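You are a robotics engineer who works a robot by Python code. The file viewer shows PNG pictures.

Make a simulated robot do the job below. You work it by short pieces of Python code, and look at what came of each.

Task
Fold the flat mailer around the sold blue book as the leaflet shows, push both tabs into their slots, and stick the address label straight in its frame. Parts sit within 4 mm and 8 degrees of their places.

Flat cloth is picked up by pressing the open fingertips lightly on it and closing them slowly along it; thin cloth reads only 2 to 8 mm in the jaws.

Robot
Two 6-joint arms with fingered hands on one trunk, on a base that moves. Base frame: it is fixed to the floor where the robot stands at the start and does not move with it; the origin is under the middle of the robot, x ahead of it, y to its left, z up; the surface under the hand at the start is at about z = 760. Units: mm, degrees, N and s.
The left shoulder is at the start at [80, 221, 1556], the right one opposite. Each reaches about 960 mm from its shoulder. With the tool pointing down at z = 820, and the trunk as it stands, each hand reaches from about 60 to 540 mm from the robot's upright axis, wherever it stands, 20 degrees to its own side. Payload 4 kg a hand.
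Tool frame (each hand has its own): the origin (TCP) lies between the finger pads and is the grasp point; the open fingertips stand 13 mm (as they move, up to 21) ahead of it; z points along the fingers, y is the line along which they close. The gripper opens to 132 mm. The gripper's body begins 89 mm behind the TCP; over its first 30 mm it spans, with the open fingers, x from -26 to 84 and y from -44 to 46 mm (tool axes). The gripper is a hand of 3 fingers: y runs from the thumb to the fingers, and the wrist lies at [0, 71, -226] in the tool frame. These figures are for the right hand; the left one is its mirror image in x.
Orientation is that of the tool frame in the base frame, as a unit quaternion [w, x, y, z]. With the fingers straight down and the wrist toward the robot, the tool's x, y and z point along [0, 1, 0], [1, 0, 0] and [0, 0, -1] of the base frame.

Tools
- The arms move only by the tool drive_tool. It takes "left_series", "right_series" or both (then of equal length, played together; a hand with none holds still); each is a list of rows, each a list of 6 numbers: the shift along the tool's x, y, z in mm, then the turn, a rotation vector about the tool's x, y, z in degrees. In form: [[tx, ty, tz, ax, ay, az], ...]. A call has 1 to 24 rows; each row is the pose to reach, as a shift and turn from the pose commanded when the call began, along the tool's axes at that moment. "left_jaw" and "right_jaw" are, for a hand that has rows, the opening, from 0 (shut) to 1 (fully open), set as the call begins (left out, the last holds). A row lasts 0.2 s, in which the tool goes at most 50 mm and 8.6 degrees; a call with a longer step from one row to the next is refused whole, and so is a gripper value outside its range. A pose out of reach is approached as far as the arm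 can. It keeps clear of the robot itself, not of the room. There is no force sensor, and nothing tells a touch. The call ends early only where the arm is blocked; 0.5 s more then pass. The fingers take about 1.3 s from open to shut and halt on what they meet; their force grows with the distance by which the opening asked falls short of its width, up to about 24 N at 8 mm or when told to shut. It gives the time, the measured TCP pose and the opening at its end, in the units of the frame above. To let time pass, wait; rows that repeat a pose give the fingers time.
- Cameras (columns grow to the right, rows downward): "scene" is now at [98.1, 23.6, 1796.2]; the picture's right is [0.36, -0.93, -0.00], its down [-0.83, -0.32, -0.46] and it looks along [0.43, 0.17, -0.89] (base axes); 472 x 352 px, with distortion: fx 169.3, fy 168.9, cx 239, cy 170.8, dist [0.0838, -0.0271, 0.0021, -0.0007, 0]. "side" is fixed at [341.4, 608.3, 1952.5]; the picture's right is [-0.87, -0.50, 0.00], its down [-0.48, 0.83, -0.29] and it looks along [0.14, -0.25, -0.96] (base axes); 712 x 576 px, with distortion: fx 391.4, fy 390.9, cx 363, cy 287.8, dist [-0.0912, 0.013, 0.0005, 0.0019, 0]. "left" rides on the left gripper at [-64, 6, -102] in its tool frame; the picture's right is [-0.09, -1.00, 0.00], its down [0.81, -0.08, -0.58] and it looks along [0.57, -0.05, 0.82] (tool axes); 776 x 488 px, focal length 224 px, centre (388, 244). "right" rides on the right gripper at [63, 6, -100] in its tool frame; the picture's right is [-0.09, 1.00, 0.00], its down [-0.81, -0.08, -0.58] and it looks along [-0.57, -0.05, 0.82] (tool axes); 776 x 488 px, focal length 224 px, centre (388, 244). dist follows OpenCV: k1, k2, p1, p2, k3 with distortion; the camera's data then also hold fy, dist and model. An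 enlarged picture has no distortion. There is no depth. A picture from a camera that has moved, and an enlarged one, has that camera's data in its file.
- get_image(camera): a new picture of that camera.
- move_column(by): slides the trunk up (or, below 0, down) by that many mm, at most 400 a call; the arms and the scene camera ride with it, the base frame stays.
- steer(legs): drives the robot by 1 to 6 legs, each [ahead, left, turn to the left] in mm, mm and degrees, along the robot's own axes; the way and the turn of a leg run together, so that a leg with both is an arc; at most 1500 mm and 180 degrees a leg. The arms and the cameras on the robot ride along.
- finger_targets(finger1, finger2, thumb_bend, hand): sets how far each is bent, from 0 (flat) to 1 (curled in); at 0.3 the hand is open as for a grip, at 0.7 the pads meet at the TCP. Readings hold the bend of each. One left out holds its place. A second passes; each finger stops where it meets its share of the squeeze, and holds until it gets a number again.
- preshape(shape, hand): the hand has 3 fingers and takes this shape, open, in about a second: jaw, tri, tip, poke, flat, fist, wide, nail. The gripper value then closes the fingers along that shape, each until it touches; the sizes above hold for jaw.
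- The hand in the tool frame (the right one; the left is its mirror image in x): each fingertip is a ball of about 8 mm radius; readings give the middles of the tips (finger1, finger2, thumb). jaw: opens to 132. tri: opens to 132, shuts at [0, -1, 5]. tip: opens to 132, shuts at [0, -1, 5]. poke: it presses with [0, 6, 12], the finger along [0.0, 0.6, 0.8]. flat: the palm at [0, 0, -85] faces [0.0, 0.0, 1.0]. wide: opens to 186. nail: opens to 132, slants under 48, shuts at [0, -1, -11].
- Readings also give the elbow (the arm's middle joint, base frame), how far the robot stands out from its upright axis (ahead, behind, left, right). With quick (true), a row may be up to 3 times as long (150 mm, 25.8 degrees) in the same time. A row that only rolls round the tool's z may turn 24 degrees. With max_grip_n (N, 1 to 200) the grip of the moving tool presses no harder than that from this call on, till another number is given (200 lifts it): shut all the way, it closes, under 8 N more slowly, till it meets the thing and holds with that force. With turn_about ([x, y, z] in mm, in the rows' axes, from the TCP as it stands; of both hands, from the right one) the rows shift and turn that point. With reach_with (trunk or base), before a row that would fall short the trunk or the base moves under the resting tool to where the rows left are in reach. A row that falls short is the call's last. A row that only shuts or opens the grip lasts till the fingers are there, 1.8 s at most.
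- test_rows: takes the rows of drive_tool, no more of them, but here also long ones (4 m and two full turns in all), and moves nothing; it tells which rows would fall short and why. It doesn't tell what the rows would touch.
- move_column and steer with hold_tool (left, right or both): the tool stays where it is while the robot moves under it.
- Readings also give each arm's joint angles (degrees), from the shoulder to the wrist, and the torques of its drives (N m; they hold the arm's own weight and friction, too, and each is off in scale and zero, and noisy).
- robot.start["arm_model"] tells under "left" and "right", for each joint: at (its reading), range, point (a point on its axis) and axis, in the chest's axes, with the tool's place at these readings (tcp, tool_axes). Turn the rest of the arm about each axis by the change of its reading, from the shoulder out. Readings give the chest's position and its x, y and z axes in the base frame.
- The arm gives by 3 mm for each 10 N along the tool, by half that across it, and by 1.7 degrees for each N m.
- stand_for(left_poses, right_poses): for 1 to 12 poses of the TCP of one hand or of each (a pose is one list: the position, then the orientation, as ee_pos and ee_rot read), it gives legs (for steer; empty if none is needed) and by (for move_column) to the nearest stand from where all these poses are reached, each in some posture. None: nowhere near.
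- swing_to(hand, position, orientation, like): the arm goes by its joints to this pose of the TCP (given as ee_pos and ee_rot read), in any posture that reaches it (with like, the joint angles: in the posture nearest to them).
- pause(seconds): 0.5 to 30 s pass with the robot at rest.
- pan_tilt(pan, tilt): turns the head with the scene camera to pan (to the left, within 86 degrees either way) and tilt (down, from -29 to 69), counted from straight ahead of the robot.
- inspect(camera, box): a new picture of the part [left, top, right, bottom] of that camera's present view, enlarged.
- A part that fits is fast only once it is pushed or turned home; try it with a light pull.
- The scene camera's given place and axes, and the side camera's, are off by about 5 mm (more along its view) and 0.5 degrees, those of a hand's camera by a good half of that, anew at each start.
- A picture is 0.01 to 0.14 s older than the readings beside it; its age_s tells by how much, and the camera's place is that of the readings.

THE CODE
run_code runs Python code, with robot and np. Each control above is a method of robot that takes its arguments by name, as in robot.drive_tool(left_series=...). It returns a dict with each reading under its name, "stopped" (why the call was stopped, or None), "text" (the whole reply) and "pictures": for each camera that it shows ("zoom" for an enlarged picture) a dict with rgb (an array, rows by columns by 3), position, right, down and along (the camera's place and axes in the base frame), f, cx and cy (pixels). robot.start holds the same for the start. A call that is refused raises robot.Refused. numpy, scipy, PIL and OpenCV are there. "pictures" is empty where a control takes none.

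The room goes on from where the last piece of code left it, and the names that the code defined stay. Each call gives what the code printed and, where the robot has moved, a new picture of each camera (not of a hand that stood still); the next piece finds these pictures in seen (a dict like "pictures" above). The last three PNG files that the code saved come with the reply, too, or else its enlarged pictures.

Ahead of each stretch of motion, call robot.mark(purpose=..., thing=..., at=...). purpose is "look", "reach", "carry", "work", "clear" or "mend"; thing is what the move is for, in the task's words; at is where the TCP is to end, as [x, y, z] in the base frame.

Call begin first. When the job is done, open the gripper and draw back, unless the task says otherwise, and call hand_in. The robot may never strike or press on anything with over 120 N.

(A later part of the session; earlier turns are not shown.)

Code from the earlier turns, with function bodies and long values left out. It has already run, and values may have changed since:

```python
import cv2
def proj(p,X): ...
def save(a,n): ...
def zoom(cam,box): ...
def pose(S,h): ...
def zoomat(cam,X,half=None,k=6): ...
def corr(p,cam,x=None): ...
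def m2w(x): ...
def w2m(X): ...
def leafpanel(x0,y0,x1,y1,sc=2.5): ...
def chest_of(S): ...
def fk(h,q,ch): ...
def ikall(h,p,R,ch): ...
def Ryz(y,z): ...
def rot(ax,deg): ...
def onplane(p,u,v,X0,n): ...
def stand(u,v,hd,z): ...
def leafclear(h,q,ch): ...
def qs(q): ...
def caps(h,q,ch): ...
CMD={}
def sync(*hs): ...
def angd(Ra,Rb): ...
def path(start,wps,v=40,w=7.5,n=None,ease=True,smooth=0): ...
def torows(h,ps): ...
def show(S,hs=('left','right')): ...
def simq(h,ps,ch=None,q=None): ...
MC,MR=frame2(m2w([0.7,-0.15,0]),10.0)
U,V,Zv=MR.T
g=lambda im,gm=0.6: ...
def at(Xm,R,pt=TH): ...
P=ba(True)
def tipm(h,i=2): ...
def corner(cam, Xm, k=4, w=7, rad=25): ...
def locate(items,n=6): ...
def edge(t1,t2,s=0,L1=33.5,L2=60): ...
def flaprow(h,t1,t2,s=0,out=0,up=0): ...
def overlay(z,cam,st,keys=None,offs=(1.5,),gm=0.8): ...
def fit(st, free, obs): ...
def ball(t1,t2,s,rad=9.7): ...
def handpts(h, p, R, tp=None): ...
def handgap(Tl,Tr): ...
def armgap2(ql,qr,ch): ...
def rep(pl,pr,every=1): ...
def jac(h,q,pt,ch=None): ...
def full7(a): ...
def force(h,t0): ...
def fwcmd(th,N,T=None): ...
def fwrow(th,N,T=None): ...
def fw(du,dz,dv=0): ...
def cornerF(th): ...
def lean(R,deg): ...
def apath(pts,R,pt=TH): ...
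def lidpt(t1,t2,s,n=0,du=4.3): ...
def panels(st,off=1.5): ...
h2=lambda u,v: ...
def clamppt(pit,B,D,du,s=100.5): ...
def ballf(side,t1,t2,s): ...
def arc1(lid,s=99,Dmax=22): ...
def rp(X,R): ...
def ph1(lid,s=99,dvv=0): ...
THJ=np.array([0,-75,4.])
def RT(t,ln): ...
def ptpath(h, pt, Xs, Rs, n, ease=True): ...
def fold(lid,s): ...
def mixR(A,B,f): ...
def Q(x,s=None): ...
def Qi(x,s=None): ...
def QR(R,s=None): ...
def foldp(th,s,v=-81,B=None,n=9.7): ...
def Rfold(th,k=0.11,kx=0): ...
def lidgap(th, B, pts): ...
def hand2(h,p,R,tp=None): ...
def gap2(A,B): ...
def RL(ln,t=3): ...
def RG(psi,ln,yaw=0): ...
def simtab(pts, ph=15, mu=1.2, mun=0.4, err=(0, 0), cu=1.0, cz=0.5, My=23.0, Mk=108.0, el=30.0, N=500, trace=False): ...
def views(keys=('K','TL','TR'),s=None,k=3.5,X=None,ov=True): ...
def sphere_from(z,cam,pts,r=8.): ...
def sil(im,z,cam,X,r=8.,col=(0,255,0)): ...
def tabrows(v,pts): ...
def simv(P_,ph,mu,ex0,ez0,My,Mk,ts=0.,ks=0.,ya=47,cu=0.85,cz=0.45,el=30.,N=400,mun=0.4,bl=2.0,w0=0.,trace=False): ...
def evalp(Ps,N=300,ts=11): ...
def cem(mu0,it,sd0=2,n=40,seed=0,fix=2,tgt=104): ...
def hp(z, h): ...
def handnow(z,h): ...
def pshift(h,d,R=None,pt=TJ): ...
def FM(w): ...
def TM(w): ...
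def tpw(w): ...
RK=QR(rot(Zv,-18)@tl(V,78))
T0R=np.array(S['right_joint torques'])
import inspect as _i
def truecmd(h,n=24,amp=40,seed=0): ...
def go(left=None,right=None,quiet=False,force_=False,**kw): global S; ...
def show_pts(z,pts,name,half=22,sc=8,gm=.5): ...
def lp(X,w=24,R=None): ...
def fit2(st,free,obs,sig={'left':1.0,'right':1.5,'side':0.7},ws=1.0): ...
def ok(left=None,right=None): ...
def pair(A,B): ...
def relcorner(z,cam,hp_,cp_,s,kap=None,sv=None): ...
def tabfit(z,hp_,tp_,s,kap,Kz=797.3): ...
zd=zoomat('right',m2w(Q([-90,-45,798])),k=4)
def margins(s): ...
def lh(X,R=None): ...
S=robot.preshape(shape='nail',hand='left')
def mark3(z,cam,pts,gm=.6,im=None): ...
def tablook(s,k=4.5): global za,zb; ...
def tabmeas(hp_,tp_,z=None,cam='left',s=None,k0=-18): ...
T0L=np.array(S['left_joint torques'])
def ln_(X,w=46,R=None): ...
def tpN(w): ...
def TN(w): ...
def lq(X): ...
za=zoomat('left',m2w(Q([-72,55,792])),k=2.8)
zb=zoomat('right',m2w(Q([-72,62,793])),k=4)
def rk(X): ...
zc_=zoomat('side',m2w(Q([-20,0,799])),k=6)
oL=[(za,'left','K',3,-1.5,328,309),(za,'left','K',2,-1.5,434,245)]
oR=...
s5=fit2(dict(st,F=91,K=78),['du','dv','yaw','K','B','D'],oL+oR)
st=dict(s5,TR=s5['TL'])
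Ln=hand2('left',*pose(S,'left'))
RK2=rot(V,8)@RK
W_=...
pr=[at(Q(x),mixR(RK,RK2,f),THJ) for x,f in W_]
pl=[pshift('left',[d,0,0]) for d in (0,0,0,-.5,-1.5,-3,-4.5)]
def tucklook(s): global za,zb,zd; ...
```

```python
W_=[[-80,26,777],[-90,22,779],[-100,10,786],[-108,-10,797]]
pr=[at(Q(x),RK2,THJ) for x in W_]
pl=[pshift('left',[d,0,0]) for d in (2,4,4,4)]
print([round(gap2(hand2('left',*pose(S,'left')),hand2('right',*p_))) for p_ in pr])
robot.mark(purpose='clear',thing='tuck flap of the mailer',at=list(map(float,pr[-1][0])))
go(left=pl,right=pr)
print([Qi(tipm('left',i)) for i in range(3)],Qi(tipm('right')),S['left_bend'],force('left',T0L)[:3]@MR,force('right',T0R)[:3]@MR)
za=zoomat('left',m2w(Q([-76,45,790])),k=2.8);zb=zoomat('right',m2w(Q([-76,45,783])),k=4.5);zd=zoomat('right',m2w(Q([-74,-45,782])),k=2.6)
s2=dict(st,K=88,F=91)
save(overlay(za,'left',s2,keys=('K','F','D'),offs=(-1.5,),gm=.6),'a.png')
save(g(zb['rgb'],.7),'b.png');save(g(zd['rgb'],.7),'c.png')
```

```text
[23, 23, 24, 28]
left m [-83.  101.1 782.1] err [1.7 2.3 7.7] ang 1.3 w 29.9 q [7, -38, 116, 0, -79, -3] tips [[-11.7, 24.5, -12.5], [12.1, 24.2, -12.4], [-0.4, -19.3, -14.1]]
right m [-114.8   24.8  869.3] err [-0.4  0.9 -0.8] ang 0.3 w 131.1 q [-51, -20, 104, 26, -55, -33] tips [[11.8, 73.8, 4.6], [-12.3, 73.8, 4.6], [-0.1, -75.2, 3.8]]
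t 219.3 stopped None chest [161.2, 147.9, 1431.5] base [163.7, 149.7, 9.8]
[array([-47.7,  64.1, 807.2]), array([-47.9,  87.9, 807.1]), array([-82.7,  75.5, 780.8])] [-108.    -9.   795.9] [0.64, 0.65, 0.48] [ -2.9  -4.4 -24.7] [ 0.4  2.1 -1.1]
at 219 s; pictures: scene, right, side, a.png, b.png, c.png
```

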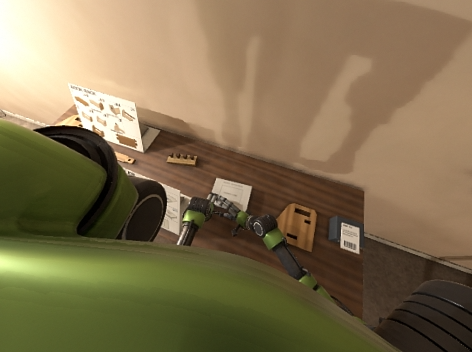

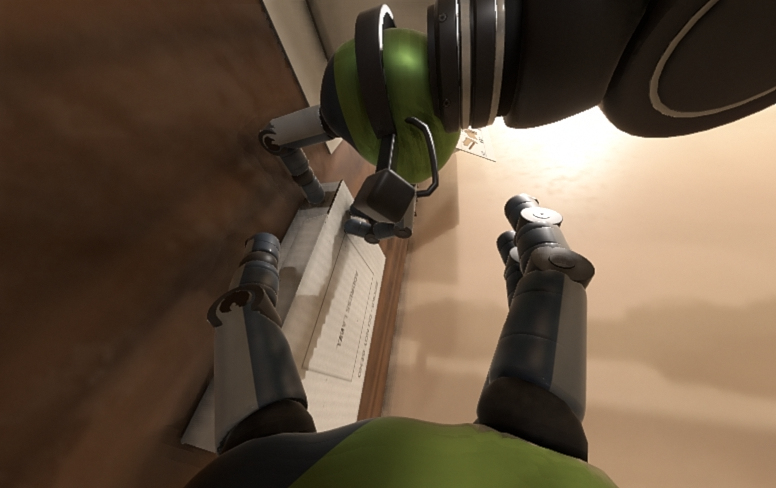

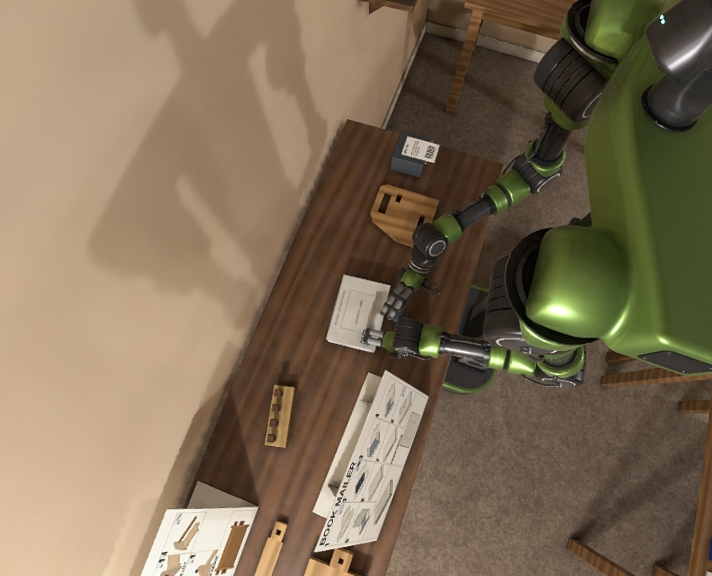

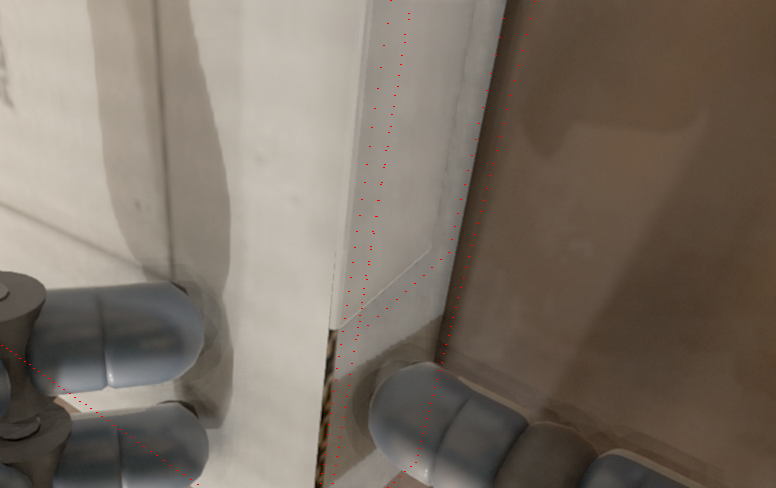

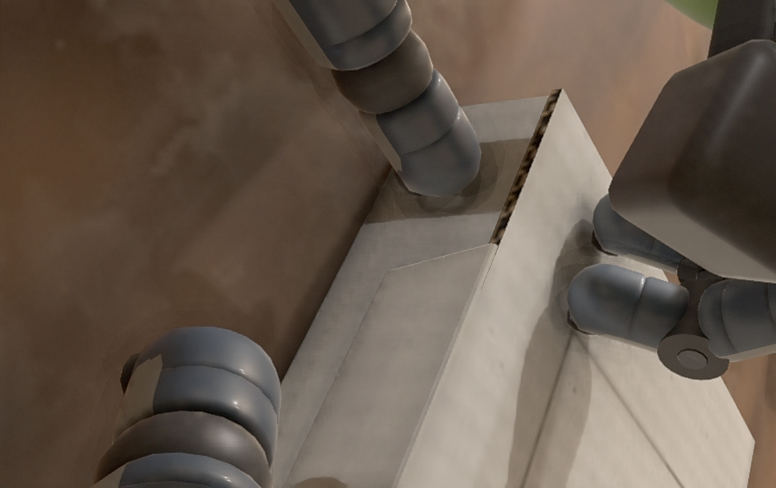

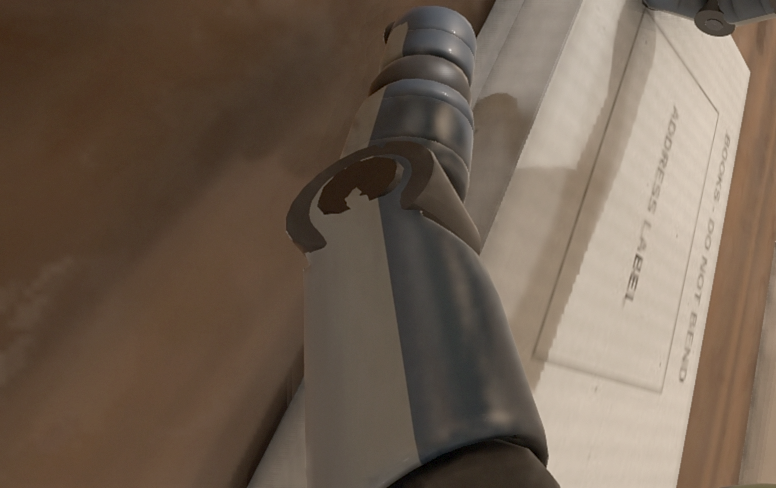

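```python
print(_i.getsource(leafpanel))
zl=zoomat('side',m2w([-25,-560,837]),k=10);zs=zoomat('scene',m2w([-25,-560,837]),k=6)
save(np.hstack([cv2.resize(zl['rgb'],(712,576)),cv2.resize(zs['rgb'],(772,576))]),'a.png')
p=robot.get_image(camera='side')['pictures']['side']
z8=zoom('side',[355,368,435,433])
save(z8['rgb'],'b.png')
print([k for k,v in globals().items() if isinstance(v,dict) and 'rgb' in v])
print({k:np.round(w2m(v),1).tolist() for k,v in P.items() if k.startswith('l')} if isinstance(P,dict) else type(P))
```

```text
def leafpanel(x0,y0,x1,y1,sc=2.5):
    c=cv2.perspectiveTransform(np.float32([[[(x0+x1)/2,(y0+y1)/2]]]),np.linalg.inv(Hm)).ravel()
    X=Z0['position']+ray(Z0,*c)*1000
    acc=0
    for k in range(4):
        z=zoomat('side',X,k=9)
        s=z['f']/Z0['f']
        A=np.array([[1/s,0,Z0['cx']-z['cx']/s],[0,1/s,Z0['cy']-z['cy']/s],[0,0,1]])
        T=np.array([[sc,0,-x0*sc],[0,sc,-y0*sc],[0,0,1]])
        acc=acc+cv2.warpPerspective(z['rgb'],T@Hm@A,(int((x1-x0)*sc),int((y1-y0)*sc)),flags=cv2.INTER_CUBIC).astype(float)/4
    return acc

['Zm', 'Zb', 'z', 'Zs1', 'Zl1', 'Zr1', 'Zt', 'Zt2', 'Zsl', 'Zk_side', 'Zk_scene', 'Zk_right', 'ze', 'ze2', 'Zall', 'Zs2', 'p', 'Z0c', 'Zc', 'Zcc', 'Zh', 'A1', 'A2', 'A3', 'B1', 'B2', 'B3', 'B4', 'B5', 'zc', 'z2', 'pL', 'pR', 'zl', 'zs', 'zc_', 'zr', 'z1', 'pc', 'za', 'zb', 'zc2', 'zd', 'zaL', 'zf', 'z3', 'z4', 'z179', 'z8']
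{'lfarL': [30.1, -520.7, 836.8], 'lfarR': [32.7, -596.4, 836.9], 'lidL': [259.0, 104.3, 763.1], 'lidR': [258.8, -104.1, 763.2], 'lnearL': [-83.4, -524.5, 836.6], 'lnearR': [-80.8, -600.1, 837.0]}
at 219 s; pictures: a.png, b.png
```

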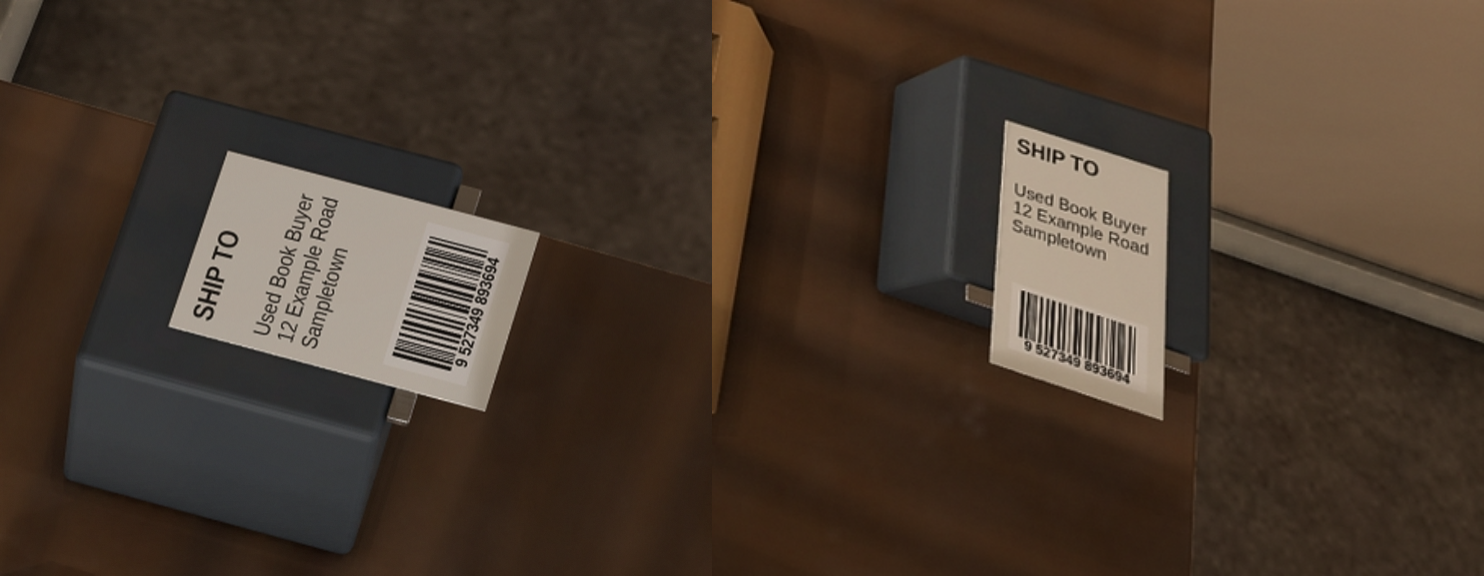

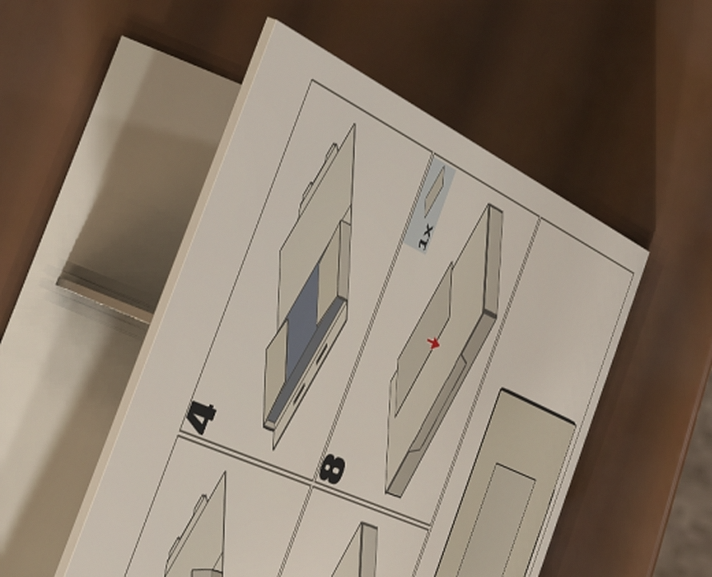

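```python
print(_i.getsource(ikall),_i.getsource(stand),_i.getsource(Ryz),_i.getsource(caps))
def RP(psi,th,roll=0):
    a,t=np.radians(psi),np.radians(th);h=U*np.cos(a)+V*np.sin(a)
    z=h*np.cos(t)-Zv*np.sin(t);y=h*np.sin(t)+Zv*np.cos(t)
    return rot(z,roll)@Ryz(y,z)
ch=chest_of(S);print(w2m(ch[0]),np.degrees(np.arctan2((ch[1][:,0]@V),(ch[1][:,0]@U))))
print('RK is',angd(RK,RP(90-18+4.6,12)))
def sols(h,p,R,ch):
    o=ikall(h,p,R,ch);return o
for psi in (2,-10,-20,-35):
    for th in (0,12):
        print('pick',psi,th,[qs(x[0] if isinstance(x,tuple) else x) for x in sols('right',m2w([-72,-562,837]),RP(psi,th),ch)],' place',[qs(x[0] if isinstance(x,tuple) else x) for x in sols('right',m2w(Q([0,-45,835])),RP(psi+91,th+25),ch)])
```

```text
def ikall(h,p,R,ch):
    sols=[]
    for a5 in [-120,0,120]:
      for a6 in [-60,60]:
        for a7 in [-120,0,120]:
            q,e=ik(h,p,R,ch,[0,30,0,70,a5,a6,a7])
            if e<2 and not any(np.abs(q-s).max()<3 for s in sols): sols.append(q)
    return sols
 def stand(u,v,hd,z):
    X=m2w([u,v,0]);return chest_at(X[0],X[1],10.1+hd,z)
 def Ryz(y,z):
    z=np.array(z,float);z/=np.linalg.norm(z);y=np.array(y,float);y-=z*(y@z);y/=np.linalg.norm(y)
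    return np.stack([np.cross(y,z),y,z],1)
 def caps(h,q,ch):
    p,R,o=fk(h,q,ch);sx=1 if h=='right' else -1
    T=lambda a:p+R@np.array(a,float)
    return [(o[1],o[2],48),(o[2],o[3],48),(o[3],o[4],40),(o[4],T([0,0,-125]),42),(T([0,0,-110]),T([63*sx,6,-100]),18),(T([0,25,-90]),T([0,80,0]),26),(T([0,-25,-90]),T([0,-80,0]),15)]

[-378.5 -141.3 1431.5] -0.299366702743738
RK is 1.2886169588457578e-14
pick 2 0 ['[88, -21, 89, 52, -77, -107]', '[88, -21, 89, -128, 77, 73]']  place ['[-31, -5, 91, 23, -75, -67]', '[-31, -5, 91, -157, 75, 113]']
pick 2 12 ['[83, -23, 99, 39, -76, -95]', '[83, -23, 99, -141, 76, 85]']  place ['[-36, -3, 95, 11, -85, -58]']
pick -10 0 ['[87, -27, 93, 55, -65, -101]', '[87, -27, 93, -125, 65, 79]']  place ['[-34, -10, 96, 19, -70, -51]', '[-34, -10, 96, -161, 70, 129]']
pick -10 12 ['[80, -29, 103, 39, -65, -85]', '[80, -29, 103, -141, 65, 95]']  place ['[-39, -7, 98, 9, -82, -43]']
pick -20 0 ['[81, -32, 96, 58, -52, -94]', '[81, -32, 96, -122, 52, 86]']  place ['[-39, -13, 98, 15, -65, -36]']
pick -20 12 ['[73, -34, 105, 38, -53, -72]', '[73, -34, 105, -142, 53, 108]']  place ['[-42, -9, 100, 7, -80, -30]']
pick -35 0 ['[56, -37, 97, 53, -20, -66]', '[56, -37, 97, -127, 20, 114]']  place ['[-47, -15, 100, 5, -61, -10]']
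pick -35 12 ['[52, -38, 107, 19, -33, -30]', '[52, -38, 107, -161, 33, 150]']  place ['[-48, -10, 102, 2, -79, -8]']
at 219 s; pictures: none, as the robot has not moved
```

```python
def longtest(h,ps):
    t=robot.test_rows(**{h+'_series':torows(h,ps)})['text'];return 'OK' if 'every row is in reach' in t else t[:420]
for psi,th in [(2,0),(2,10),(-10,10),(-20,10)]:
    Rp=RP(psi,th);d=Rp[:,2]
    X=m2w([-72,-562,837])
    ps=[(m2w([-130,-120,900]),mixR(CMD['right'][1],Rp,.15)),(m2w([-130,-330,900]),mixR(CMD['right'][1],Rp,.55)),(m2w([-130,-500,860]),mixR(CMD['right'][1],Rp,.9)),(X-40*d,Rp),(X,Rp),(X-30*d+[0,0,40],Rp)]
    print(psi,th,longtest('right',ps),[qs(q) for q,e in simq('right',ps)][2:5])
```

```text
2 0 right hand would fall short: row 2, 3, 4, 5, 6 (row 2: the arm would meet the robot's body; short by 132.0 mm and 19.0 degrees; another posture of the arm reaches the last pose; with reach_with the robot looks for a place from which the rows are in reach)
right fingertips at the last pose, as now bent (base frame): [[508.0, -206.0, 951.0], [513.0, -230.0, 951.0], [510.0, -218.0, 802.0]] ['[-75, -66, 98, -83, -43, 135]', '[-81, -64, 89, -80, -49, 147]', '[-92, -64, 89, -70, -54, 148]']
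2 10 right hand would fall short: row 2, 3, 4, 5, 6 (row 2: the arm would meet the robot's body; short by 126.0 mm and 18.0 degrees; another posture of the arm reaches the last pose; with reach_with the robot looks for a place from which the rows are in reach)
right fingertips at the last pose, as now bent (base frame): [[521.0, -203.0, 954.0], [526.0, -227.0, 954.0], [498.0, -221.0, 807.0]] ['[-78, -66, 101, -68, -42, 125]', '[-84, -66, 94, -67, -46, 138]', '[-95, -66, 94, -59, -51, 142]']
-10 10 right hand would fall short: row 2, 3, 4, 5, 6 (row 2: the arm would meet the robot's body; short by 117.0 mm and 19.0 degrees; another posture of the arm reaches the last pose; with reach_with the robot looks for a place from which the rows are in reach)
right fingertips at the last pose, as now bent (base frame): [[523.0, -201.0, 954.0], [523.0, -225.0, 954.0], [497.0, -213.0, 807.0]] ['[-75, -66, 107, -58, -47, 120]', '[-85, -66, 103, -52, -55, 133]', '[-99, -66, 101, -45, -59, 141]']
-20 10 right hand would fall short: row 2, 3, 4, 5, 6 (row 2: the arm would meet the robot's body; short by 108.0 mm and 20.0 degrees; another posture of the arm reaches the last pose; with reach_with the robot looks for a place from which the rows are in reach)
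right fingertips at the last pose, as now bent (base frame): [[526.0, -199.0, 954.0], [521.0, -223.0, 954.0], [497.0, -206.0, 807.0]] ['[-73, -65, 111, -51, -53, 118]', '[-89, -63, 106, -42, -65, 135]', '[-105, -64, 104, -34, -69, 146]']
at 219 s; pictures: scene, side
```

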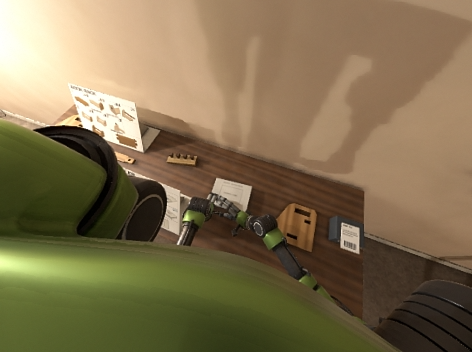

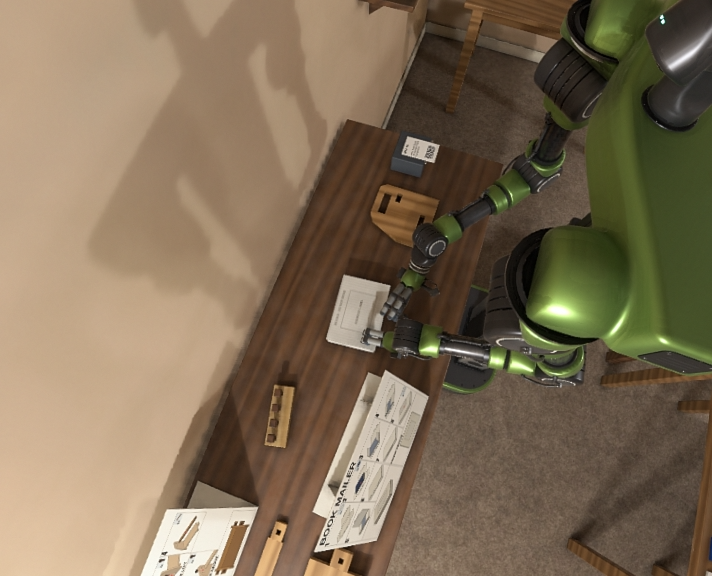

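```python
q0=np.array(S['right_joint angles'])
for psi,th in [(2,0),(2,10),(-10,10),(-20,10)]:
    Rp=RP(psi,th);d=Rp[:,2];X=m2w([-72,-562,837])
    qp=[q for q in ikall('right',X-45*d,Rp,ch) if q[5]<0][0]
    ps=[fk('right',q0+(qp-q0)*f,ch)[:2] for f in np.linspace(.1,1,10)]
    ps+=[(X,Rp),(X-30*d+[0,0,40],Rp)]
    print(psi,th,qs(qp),longtest('right',ps))
    if th==10 and psi==2: print([np.round(w2m(p)).tolist() for p,R in ps])
```

```text
2 0 [100, -20, 89, 48, -86, -114] OK
2 10 [96, -23, 99, 39, -85, -105] right hand would fall short: row 7, 8, 9, 10, 11, 12 (row 7: the arm would meet the robot's body; short by 25.0 mm and 3.0 degrees; another posture of the arm reaches the last pose; with reach_with the robot looks for a place from which the rows are in reach)
right fingertips at the last pose, as now bent (base frame): [[521.0, -203.0, 954.0], [526.0, -227.0, 954.0], [498.0, -221.0, 807.0]]
[[-51.0, -31.0, 862.0], [1.0, -98.0, 854.0], [35.0, -172.0, 847.0], [51.0, -247.0, 842.0], [51.0, -320.0, 839.0], [36.0, -388.0, 837.0], [10.0, -447.0, 837.0], [-27.0, -497.0, 838.0], [-70.0, -536.0, 841.0], [-116.0, -564.0, 845.0], [-72.0, -562.0, 837.0], [-102.0, -563.0, 882.0]]
-10 10 [97, -31, 104, 41, -75, -99] right hand would fall short: row 5, 6, 7, 8, 9, 10, 11, 12 (row 5: the arm would meet the robot's body; short by 38.0 mm and 4.0 degrees; another posture of the arm reaches the last pose; with reach_with the robot looks for a place from which the rows are in reach)
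right fingertips at the last pose, as now bent (base frame): [[523.0, -201.0, 954.0], [523.0, -225.0, 954.0], [497.0, -213.0, 807.0]]
-20 10 [94, -37, 106, 43, -64, -92] right hand would fall short: row 5, 6, 7, 8, 9, 10, 11, 12 (row 5: the arm would meet the robot's body; short by 37.0 mm and 5.0 degrees; another posture of the arm reaches the last pose; with reach_with the robot looks for a place from which the rows are in reach)
right fingertips at the last pose, as now bent (base frame): [[526.0, -199.0, 954.0], [521.0, -223.0, 954.0], [497.0, -206.0, 807.0]]
at 219 s; pictures: scene, side
```

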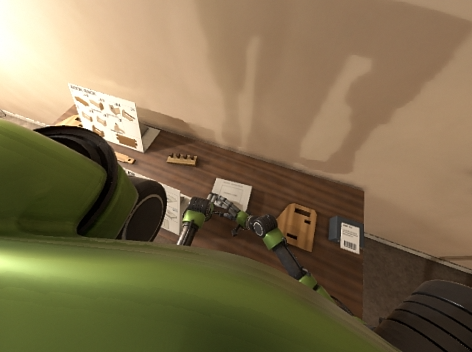

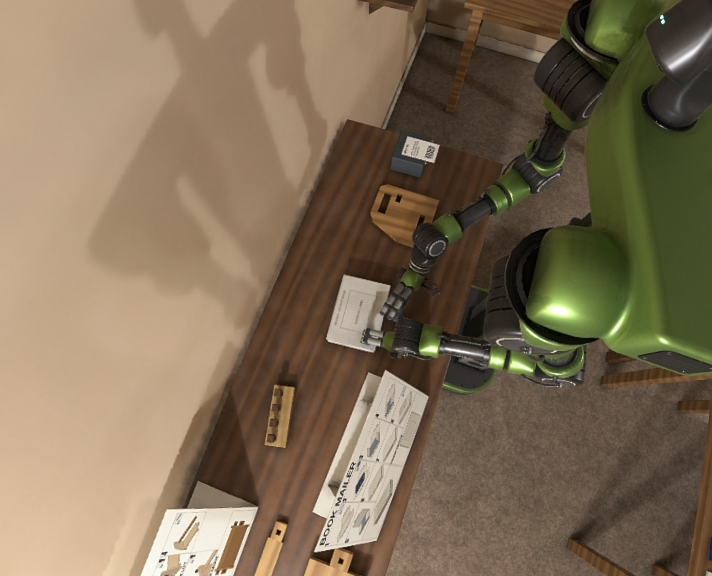

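```python
pl=[pshift('left',d) for d in ([-1,0,6],[-5,0,15],[-12,0,32],[-16,0,50],[-18,0,58])]
pr=[pshift('right',d,pt=THJ) for d in ([0,-5,3],[0,-18,10],[0,-36,20],[0,-52,30],[0,-60,34])]
robot.mark(purpose='clear',thing='closed mailer',at=list(map(float,pl[-1][0])))
go(left=pl,right=pr)
T0L=np.array(S['left_joint torques'])
za=zoomat('left',m2w(Q([-76,25,785])),k=2.4);zb=zoomat('right',m2w(Q([-76,30,783])),k=4);zc_=zoomat('side',m2w(Q([-10,0,799])),k=6)
save(g(za['rgb'],.8),'a.png');save(g(zb['rgb'],.7),'b.png');save(overlay(zc_,'side',dict(st,K=88),keys=('D',),offs=(-1.5,),gm=.9),'c.png')
```

```text
left m [-101.1   98.3  831.3] err [ 1.6  0.5 -1.1] ang 0.7 w 24.3 q [7, -42, 126, -1, -86, -4] tips [[-11.3, 20.1, -10.7], [12.2, 20.7, -10.6], [0.3, -21.9, -11.8]]
right m [-111.2  -33.9  905.3] err [-0.   2.1  1.2] ang 0.2 w 131.1 q [-40, -27, 114, 30, -63, -42] tips [[11.8, 73.8, 4.6], [-12.3, 73.8, 4.6], [-0.1, -75.2, 3.8]]
t 220.7 stopped None chest [163.6, 148.1, 1431.1] base [163.7, 149.7, 9.8]
at 221 s; pictures: scene, right, left, side, a.png, b.png, c.png
```

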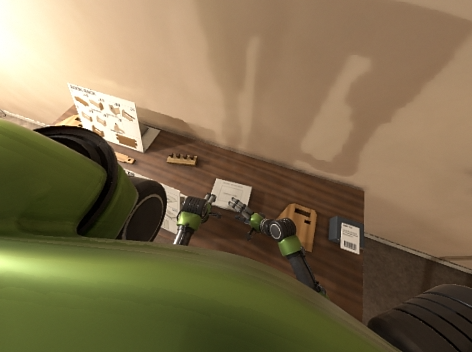

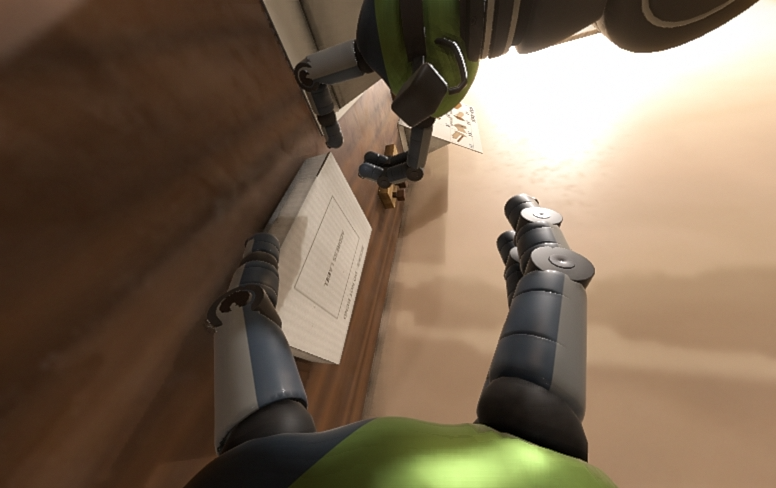

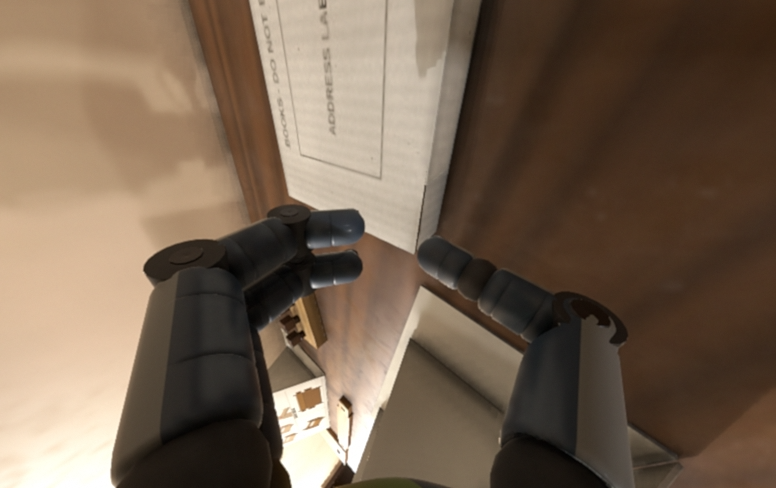

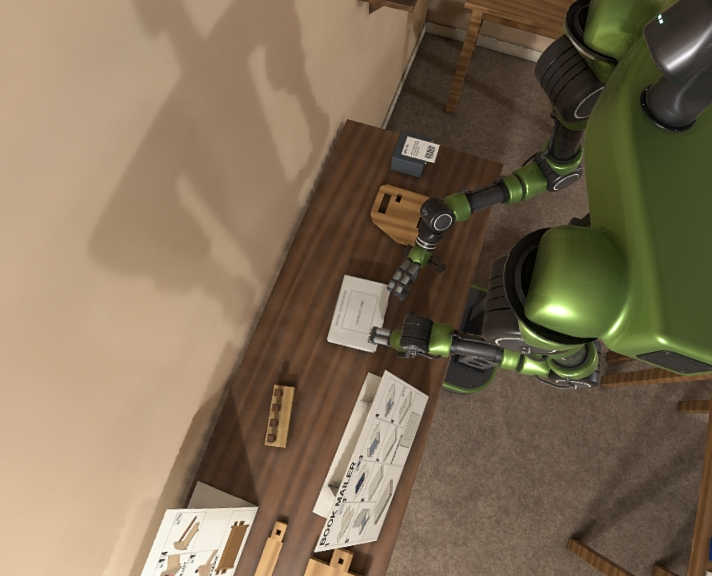

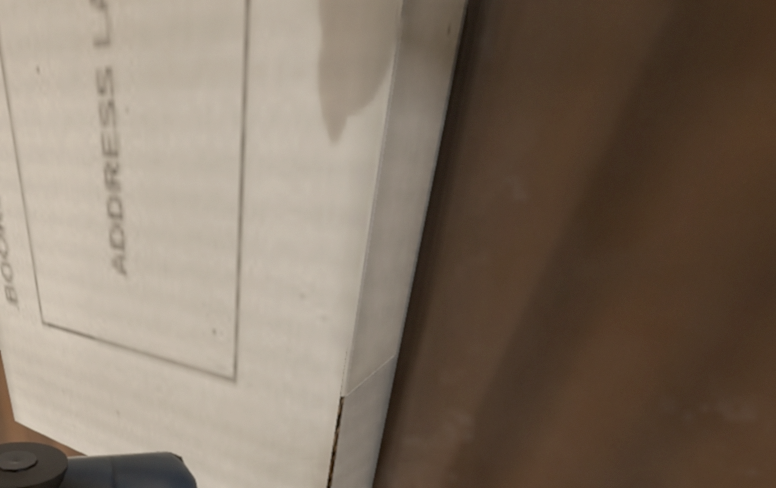

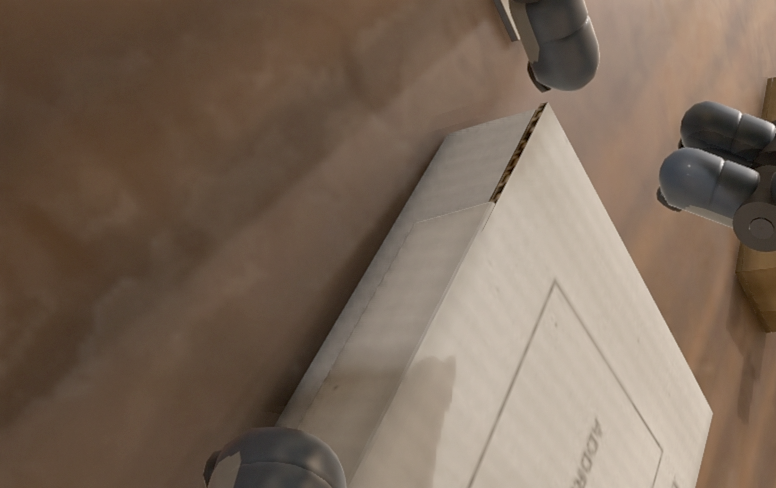

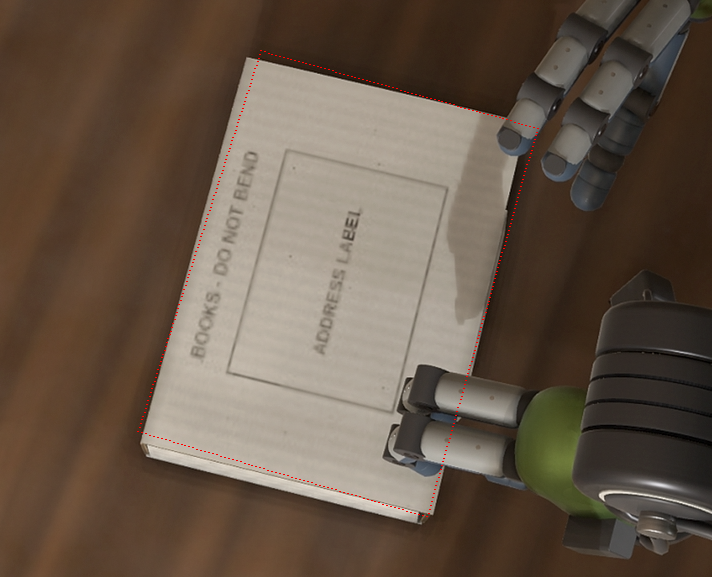

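```python
save(np.vstack([show_pts(zb,[(546,103),(712,411),(492,203),(446,135)],'',gm=.7),show_pts(zc_,[(246,57),(141,440),(428,519),(148,457)],'',gm=.9),show_pts(zc_,[(286,150),(447,188),(227,372),(394,412)],'',gm=1.2)]),'a.png')
oL=[(za,'left','K',3,-1.5,342,397),(za,'left','D',3,-1.5,14,424)]
oR=[(zb,'right','K',3,-1.5,492,203),(zb,'right','D',2,-1.5,548,103),(zb,'right','D',3,-1.5,712,411),(zb,'right','F',3,-1.5,446,135),(zb,'right','K',2,-1.5,413,222)]
oS=[(zc_,'side','D',0,-1.5,246,57),(zc_,'side','D',3,-1.5,141,440)]
s5=fit2(dict(st,F=91,K=88),['du','dv','yaw','K','B','D'],oL+oR+oS)
zc=corr(zc_,'side');FR=np.array([w2m(onplane(zc,u+.5,v+.5,np.array([0,0,799.3]),Zv)) for u,v in [(286,150),(447,188),(394,412),(227,372)]])
print(FR,FR.mean(0),Qi(FR,s5))
for z,cam,pts in [(za,'left',[(236,381),(43,323)]),(zb,'right',[(555,280),(661,450)])]:
    print(cam,[np.round(w2m(onplane(corr(z,cam),u+.5,v+.5,np.array([0,0,799.3]),Zv)),1) for u,v in pts])
```

```text
{'du': (-14.8, 0.7), 'dv': (31.6, 0.6), 'yaw': (6.1, 0.1), 'K': (85.4, 0.9), 'B': (90.8, 0.5), 'D': (88.7, 0.6)} cam offs {'left': [-0.1, 2.7, -1.0], 'right': [0.9, 1.5, -2.6], 'side': [-0.1, -1.6, 0.0]}
res/sig [ 0.7 -0.2 -0.8 -0.2 -0.7 -0.6  1.2 -0.5 -0.6  1.4  0.6 -0.4 -0.3  0.1 -1.6 -1.3  0.9  2.7]
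{'K': [[-77.5, 799.8], [-79.5, 777.9]], 'TL': [[-79.5, 777.9], [-70.7, 779.7]], 'F': [[-72.3, 761.5], [-71.7, 794.3]]}
[[ 29.8 -25.1 799.3]
 [-54.9 -33.6 799.3]
 [-67.5  84.7 799.3]
 [ 18.   93.6 799.3]] [-18.6  29.9 799.3] [[ 38.2 -61.2 799.3]
 [-46.9 -60.5 799.3]
 [-46.7  58.4 799.3]
 [ 39.2  58.1 799.3]]
left [array([-68.4,  88.1, 799.3]), array([ 16.4,  96.3, 799.3])]
right [array([-67.5,  86.3, 799.3]), array([ 16.3,  94.1, 799.3])]
at 221 s; pictures: a.png
```

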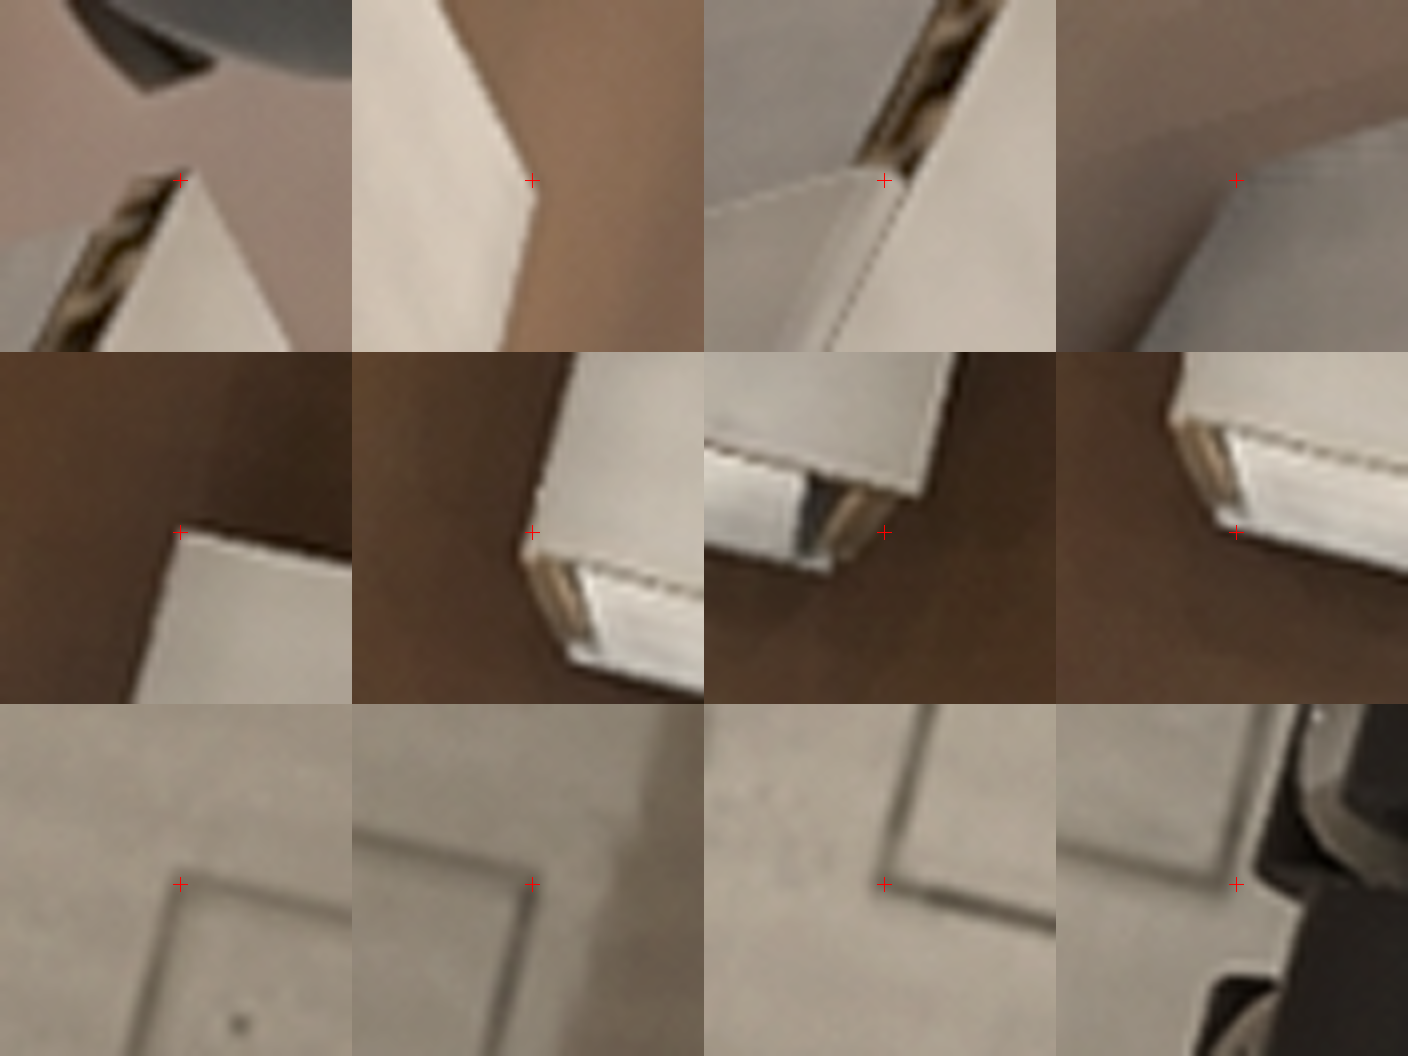

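```python
st=dict(s5,TR=s5['TL'])
FC=FR.mean(0);FY=5.9
for su,sv in [(-568,-181),(-568,-230),(-540,-230)]:
    c2=stand(su,sv,-.3,1431)
    print(su,sv)
    for nm,h,p,R in [('pre','right',m2w([-120,-562,837]),RP(2,3)),('pick','right',m2w([-72,-562,837]),RP(2,3)),('place','right',m2w([-14,-18,830]),RP(96,30)),('place15','right',m2w([-14,-18,830]),RP(96,15))]+[('press%d'%l,'left',m2w([-22,70,810]),RG(90,l,0)) for l in (0,10,25)]+[('wipe%d'%l,'left',m2w([-12,-22,810]),RG(90,l,0)) for l in (0,10,25)]:
        print('  ',nm,[(qs(q),round(leafclear(h,q,c2)) if h=='left' else '') for q in ikall(h,p,R,c2) if q[5]<0])
```

```text
-568 -181
   pre [('[48, -19, 90, 48, -49, -76]', '')]
   pick [('[40, -14, 87, 45, -44, -68]', '')]
   place [('[-25, 30, 45, 20, -70, -78]', '')]
   place15 [('[-21, 34, 29, 40, -60, -95]', '')]
   press0 []
   press10 []
   press25 [('[4, 9, 84, 1, -108, 3]', 90)]
   wipe0 []
   wipe10 []
   wipe25 [('[-8, 11, 81, 4, -106, 15]', 160)]
-568 -230
   pre [('[38, -24, 94, 47, -41, -69]', '')]
   pick [('[31, -18, 90, 41, -37, -59]', '')]
   place [('[-29, 37, 33, 21, -64, -75]', '')]
   place15 []
   press0 []
   press10 []
   press25 [('[10, 9, 83, -1, -107, -4]', 99)]
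   wipe0 []
   wipe10 []
   wipe25 [('[-2, 10, 82, 2, -107, 9]', 173)]
-540 -230
   pre [('[44, -27, 95, 49, -44, -76]', '')]
   pick [('[35, -22, 92, 44, -39, -65]', '')]
   place [('[-31, 30, 46, 20, -68, -72]', '')]
   place15 [('[-27, 32, 34, 39, -58, -88]', '')]
   press0 []
   press10 []
   press25 [('[11, 5, 88, -1, -108, -5]', 99)]
   wipe0 []
   wipe10 []
   wipe25 [('[-2, 6, 88, 2, -108, 9]', 172)]
at 221 s; pictures: none, as the robot has not moved
```

```python
robot.mark(purpose='reach',thing='address label',at=list(map(float,m2w([-72,-562,837]))))
S=robot.steer(legs=[[-178,-45,0]]);print(S['stopped'],S['robot x, y, heading'],w2m(np.array(S['chest position'])))
S=robot.preshape(shape='jaw',hand='right')
for h in ('left','right'):
    c,n,e=truecmd(h,n=30,amp=20);CMD[h]=c;print(h,n,e)
show(S)
ch=chest_of(S)
zl=zoomat('side',m2w([-25,-560,837]),k=6);zs=zoomat('scene',m2w([-25,-560,837]),k=6)
LC=np.array([P[k] for k in ('lfarL','lfarR','lnearR','lnearL')])
def ovl(z,cam,X,gm=.8):
    im=g(z['rgb'],gm).copy();zc=corr(z,cam)
    for a,b in zip(X,np.roll(X,-1,0)):
        for c in proj(zc,np.linspace(a,b,25)): cv2.circle(im,(int(round(c[0]-.5)),int(round(c[1]-.5))),0,(255,0,0),-1)
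    return im
save(ovl(zl,'side',LC),'a.png');save(cv2.resize(ovl(zs,'scene',LC),None,fx=2,fy=2),'b.png')
```

```text
None [-4.5, 75.3, 9.8] [-554.7 -184.1 1430.1]
left 22 0.7701032414932456
right 30 0.5527000329113321
left m [-281.6   55.9  831.6] err [ 0.9  1.  -0.8] ang 0.3 w 24.3 q [7, -42, 126, -1, -86, -4] tips [[-11.3, 20.1, -10.7], [12.2, 20.7, -10.6], [0.3, -21.9, -11.8]]
right m [-291.7  -77.9  904.6] err [ 0.5 -1.  -1.2] ang 0.1 w 131.1 q [-40, -27, 114, 30, -63, -42] tips [[11.8, 73.8, 4.6], [-12.3, 73.8, 4.6], [-0.1, -75.2, 3.8]]
t 223.9 stopped None chest [-7.8, 74.6, 1432.4] base [-4.5, 75.3, 9.8]
at 224 s; pictures: scene, right, left, side, a.png, b.png
```

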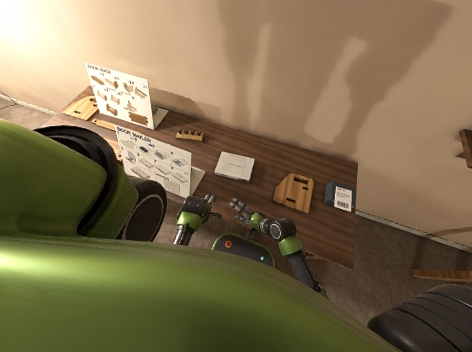

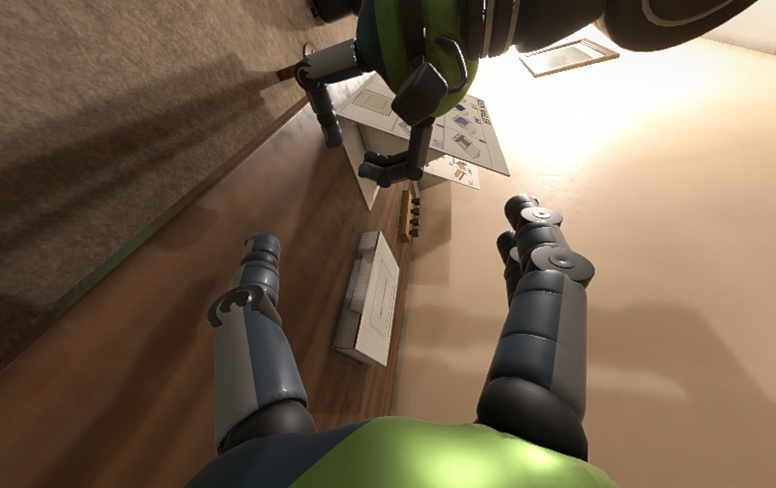

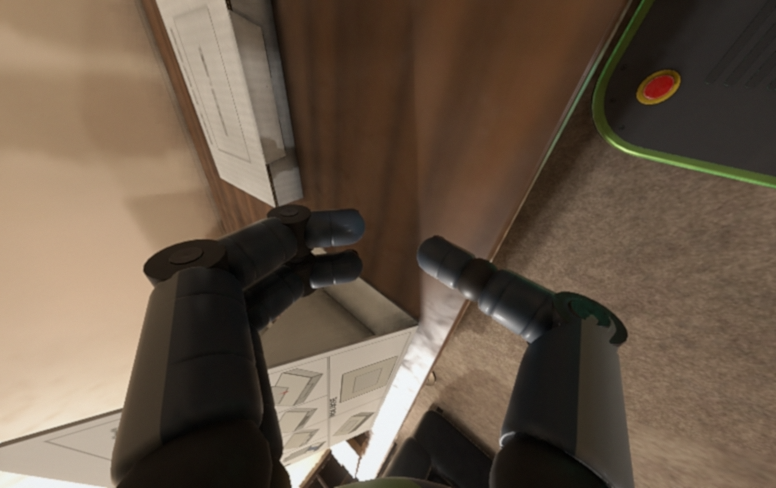

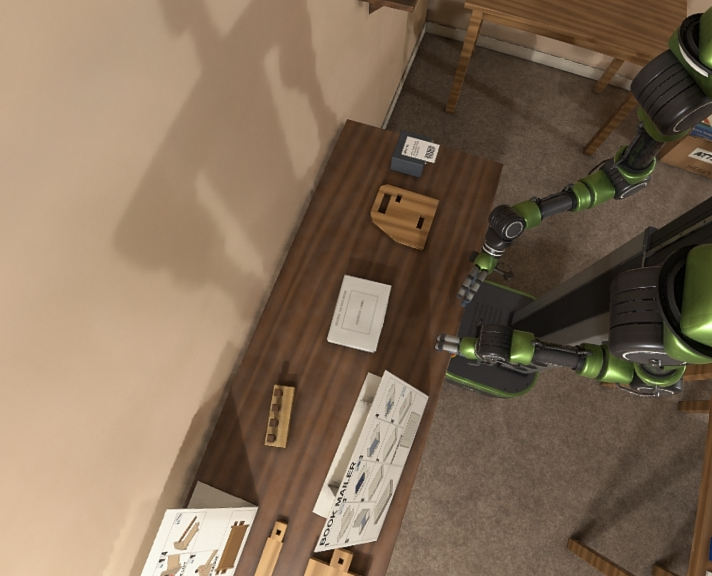

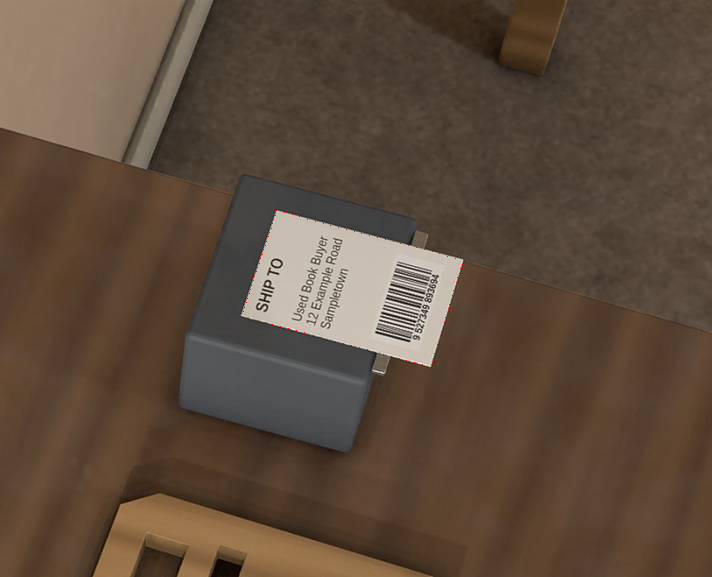

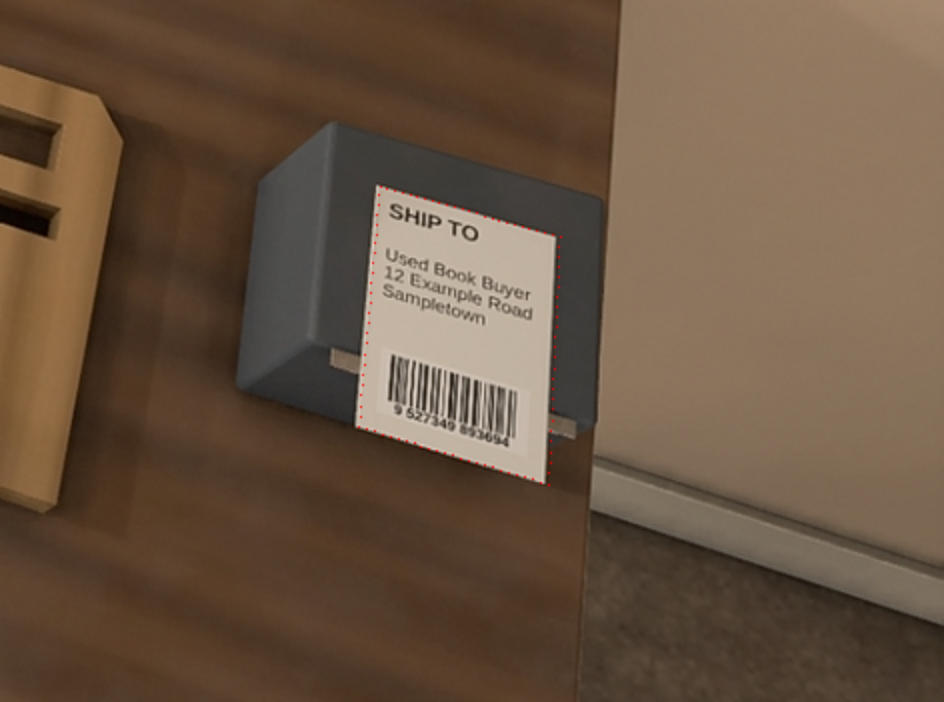

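```python
zf1=zoomat('left',m2w(Q([-76,0,780])),k=3);zf2=zoomat('right',m2w(Q([-76,0,780])),k=4)
save(np.vstack([np.rot90(g(zf1['rgb'],.7),-1),np.rot90(g(zf2['rgb'],.7),1)]) if False else np.hstack([np.rot90(g(zf1['rgb'],.7),-1),np.rot90(g(zf2['rgb'],.7),1)]),'c.png')
LY=1.9;Rp=RP(LY,3);dl=np.array([np.cos(np.radians(LY)),np.sin(np.radians(LY)),0]);NE=np.array([-82.1,-562.3,836.8])
TP=np.array([0,0,4.5])
R0=CMD['right'][1]
Xs=[[-205,-190,902],[-160,-330,890],[-150,-470,868],[-140,-550,845],NE-38*dl]
Rs=[mixR(R0,Rp,f) for f in (.18,.47,.78,.97,1)]
pr=path(CMD['right'],[at(x,R,TP) for x,R in zip(Xs,Rs)],v=45,w=7.5,smooth=12)
pr[-1]=at(NE-38*dl,Rp,TP)
print(len(pr),ok(right=pr),[qs(q) for q,e in simq('right',pr)][::3])
robot.mark(purpose='reach',thing='address label',at=list(map(float,pr[-1][0])))
go(right=pr,right_jaw=36/132)
zb=zoomat('right',m2w(NE+25*dl),k=2.2);zl=zoomat('side',m2w(NE),k=6)
save(ovl(zb,'right',LC),'a.png');save(ovl(zl,'side',LC),'b.png')
```

```text
14 row 7, 8, 9, 10, 11, 12, 13, 14 (row 7: the arm would meet the robot's body; short by 43.0 ['[-34, -28, 114, 31, -65, -46]', '[-6, -29, 114, 36, -71, -63]', '[21, -30, 111, 39, -69, -74]', '[43, -29, 105, 44, -65, -81]', '[52, -23, 94, 49, -53, -81]']
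NOT MOVED: right hand would fall short: row 7, 8, 9, 10, 11, 12, 13, 14 (row 7: the arm would meet the robot's body; short by 43.0 mm and 7.0 degrees; another posture of the arm reaches the last pose; with reach_with the robot looks for a place from which the rows are in reach)
right fingertips at the last pose, as now bent (base frame): [[490.0, -212.0, 910.0], [494.0, -235.0, 910.0], [483.0, -225.0, 761.0]]
Traceback (most recent call last):
  File "code231", line 12, in <module>
    go(right=pr,right_jaw=36/132)
    ~~^^^^^^^^^^^^^^^^^^^^^^^^^^^
  File "code181", line 11, in go
    print('NOT MOVED:',r['text'][:900]);raise RuntimeError('rows out of reach')
                                        ^^^^^^^^^^^^^^^^^^^^^^^^^^^^^^^^^^^^^^^
RuntimeError: rows out of reach
at 224 s; pictures: scene, side, c.png
```

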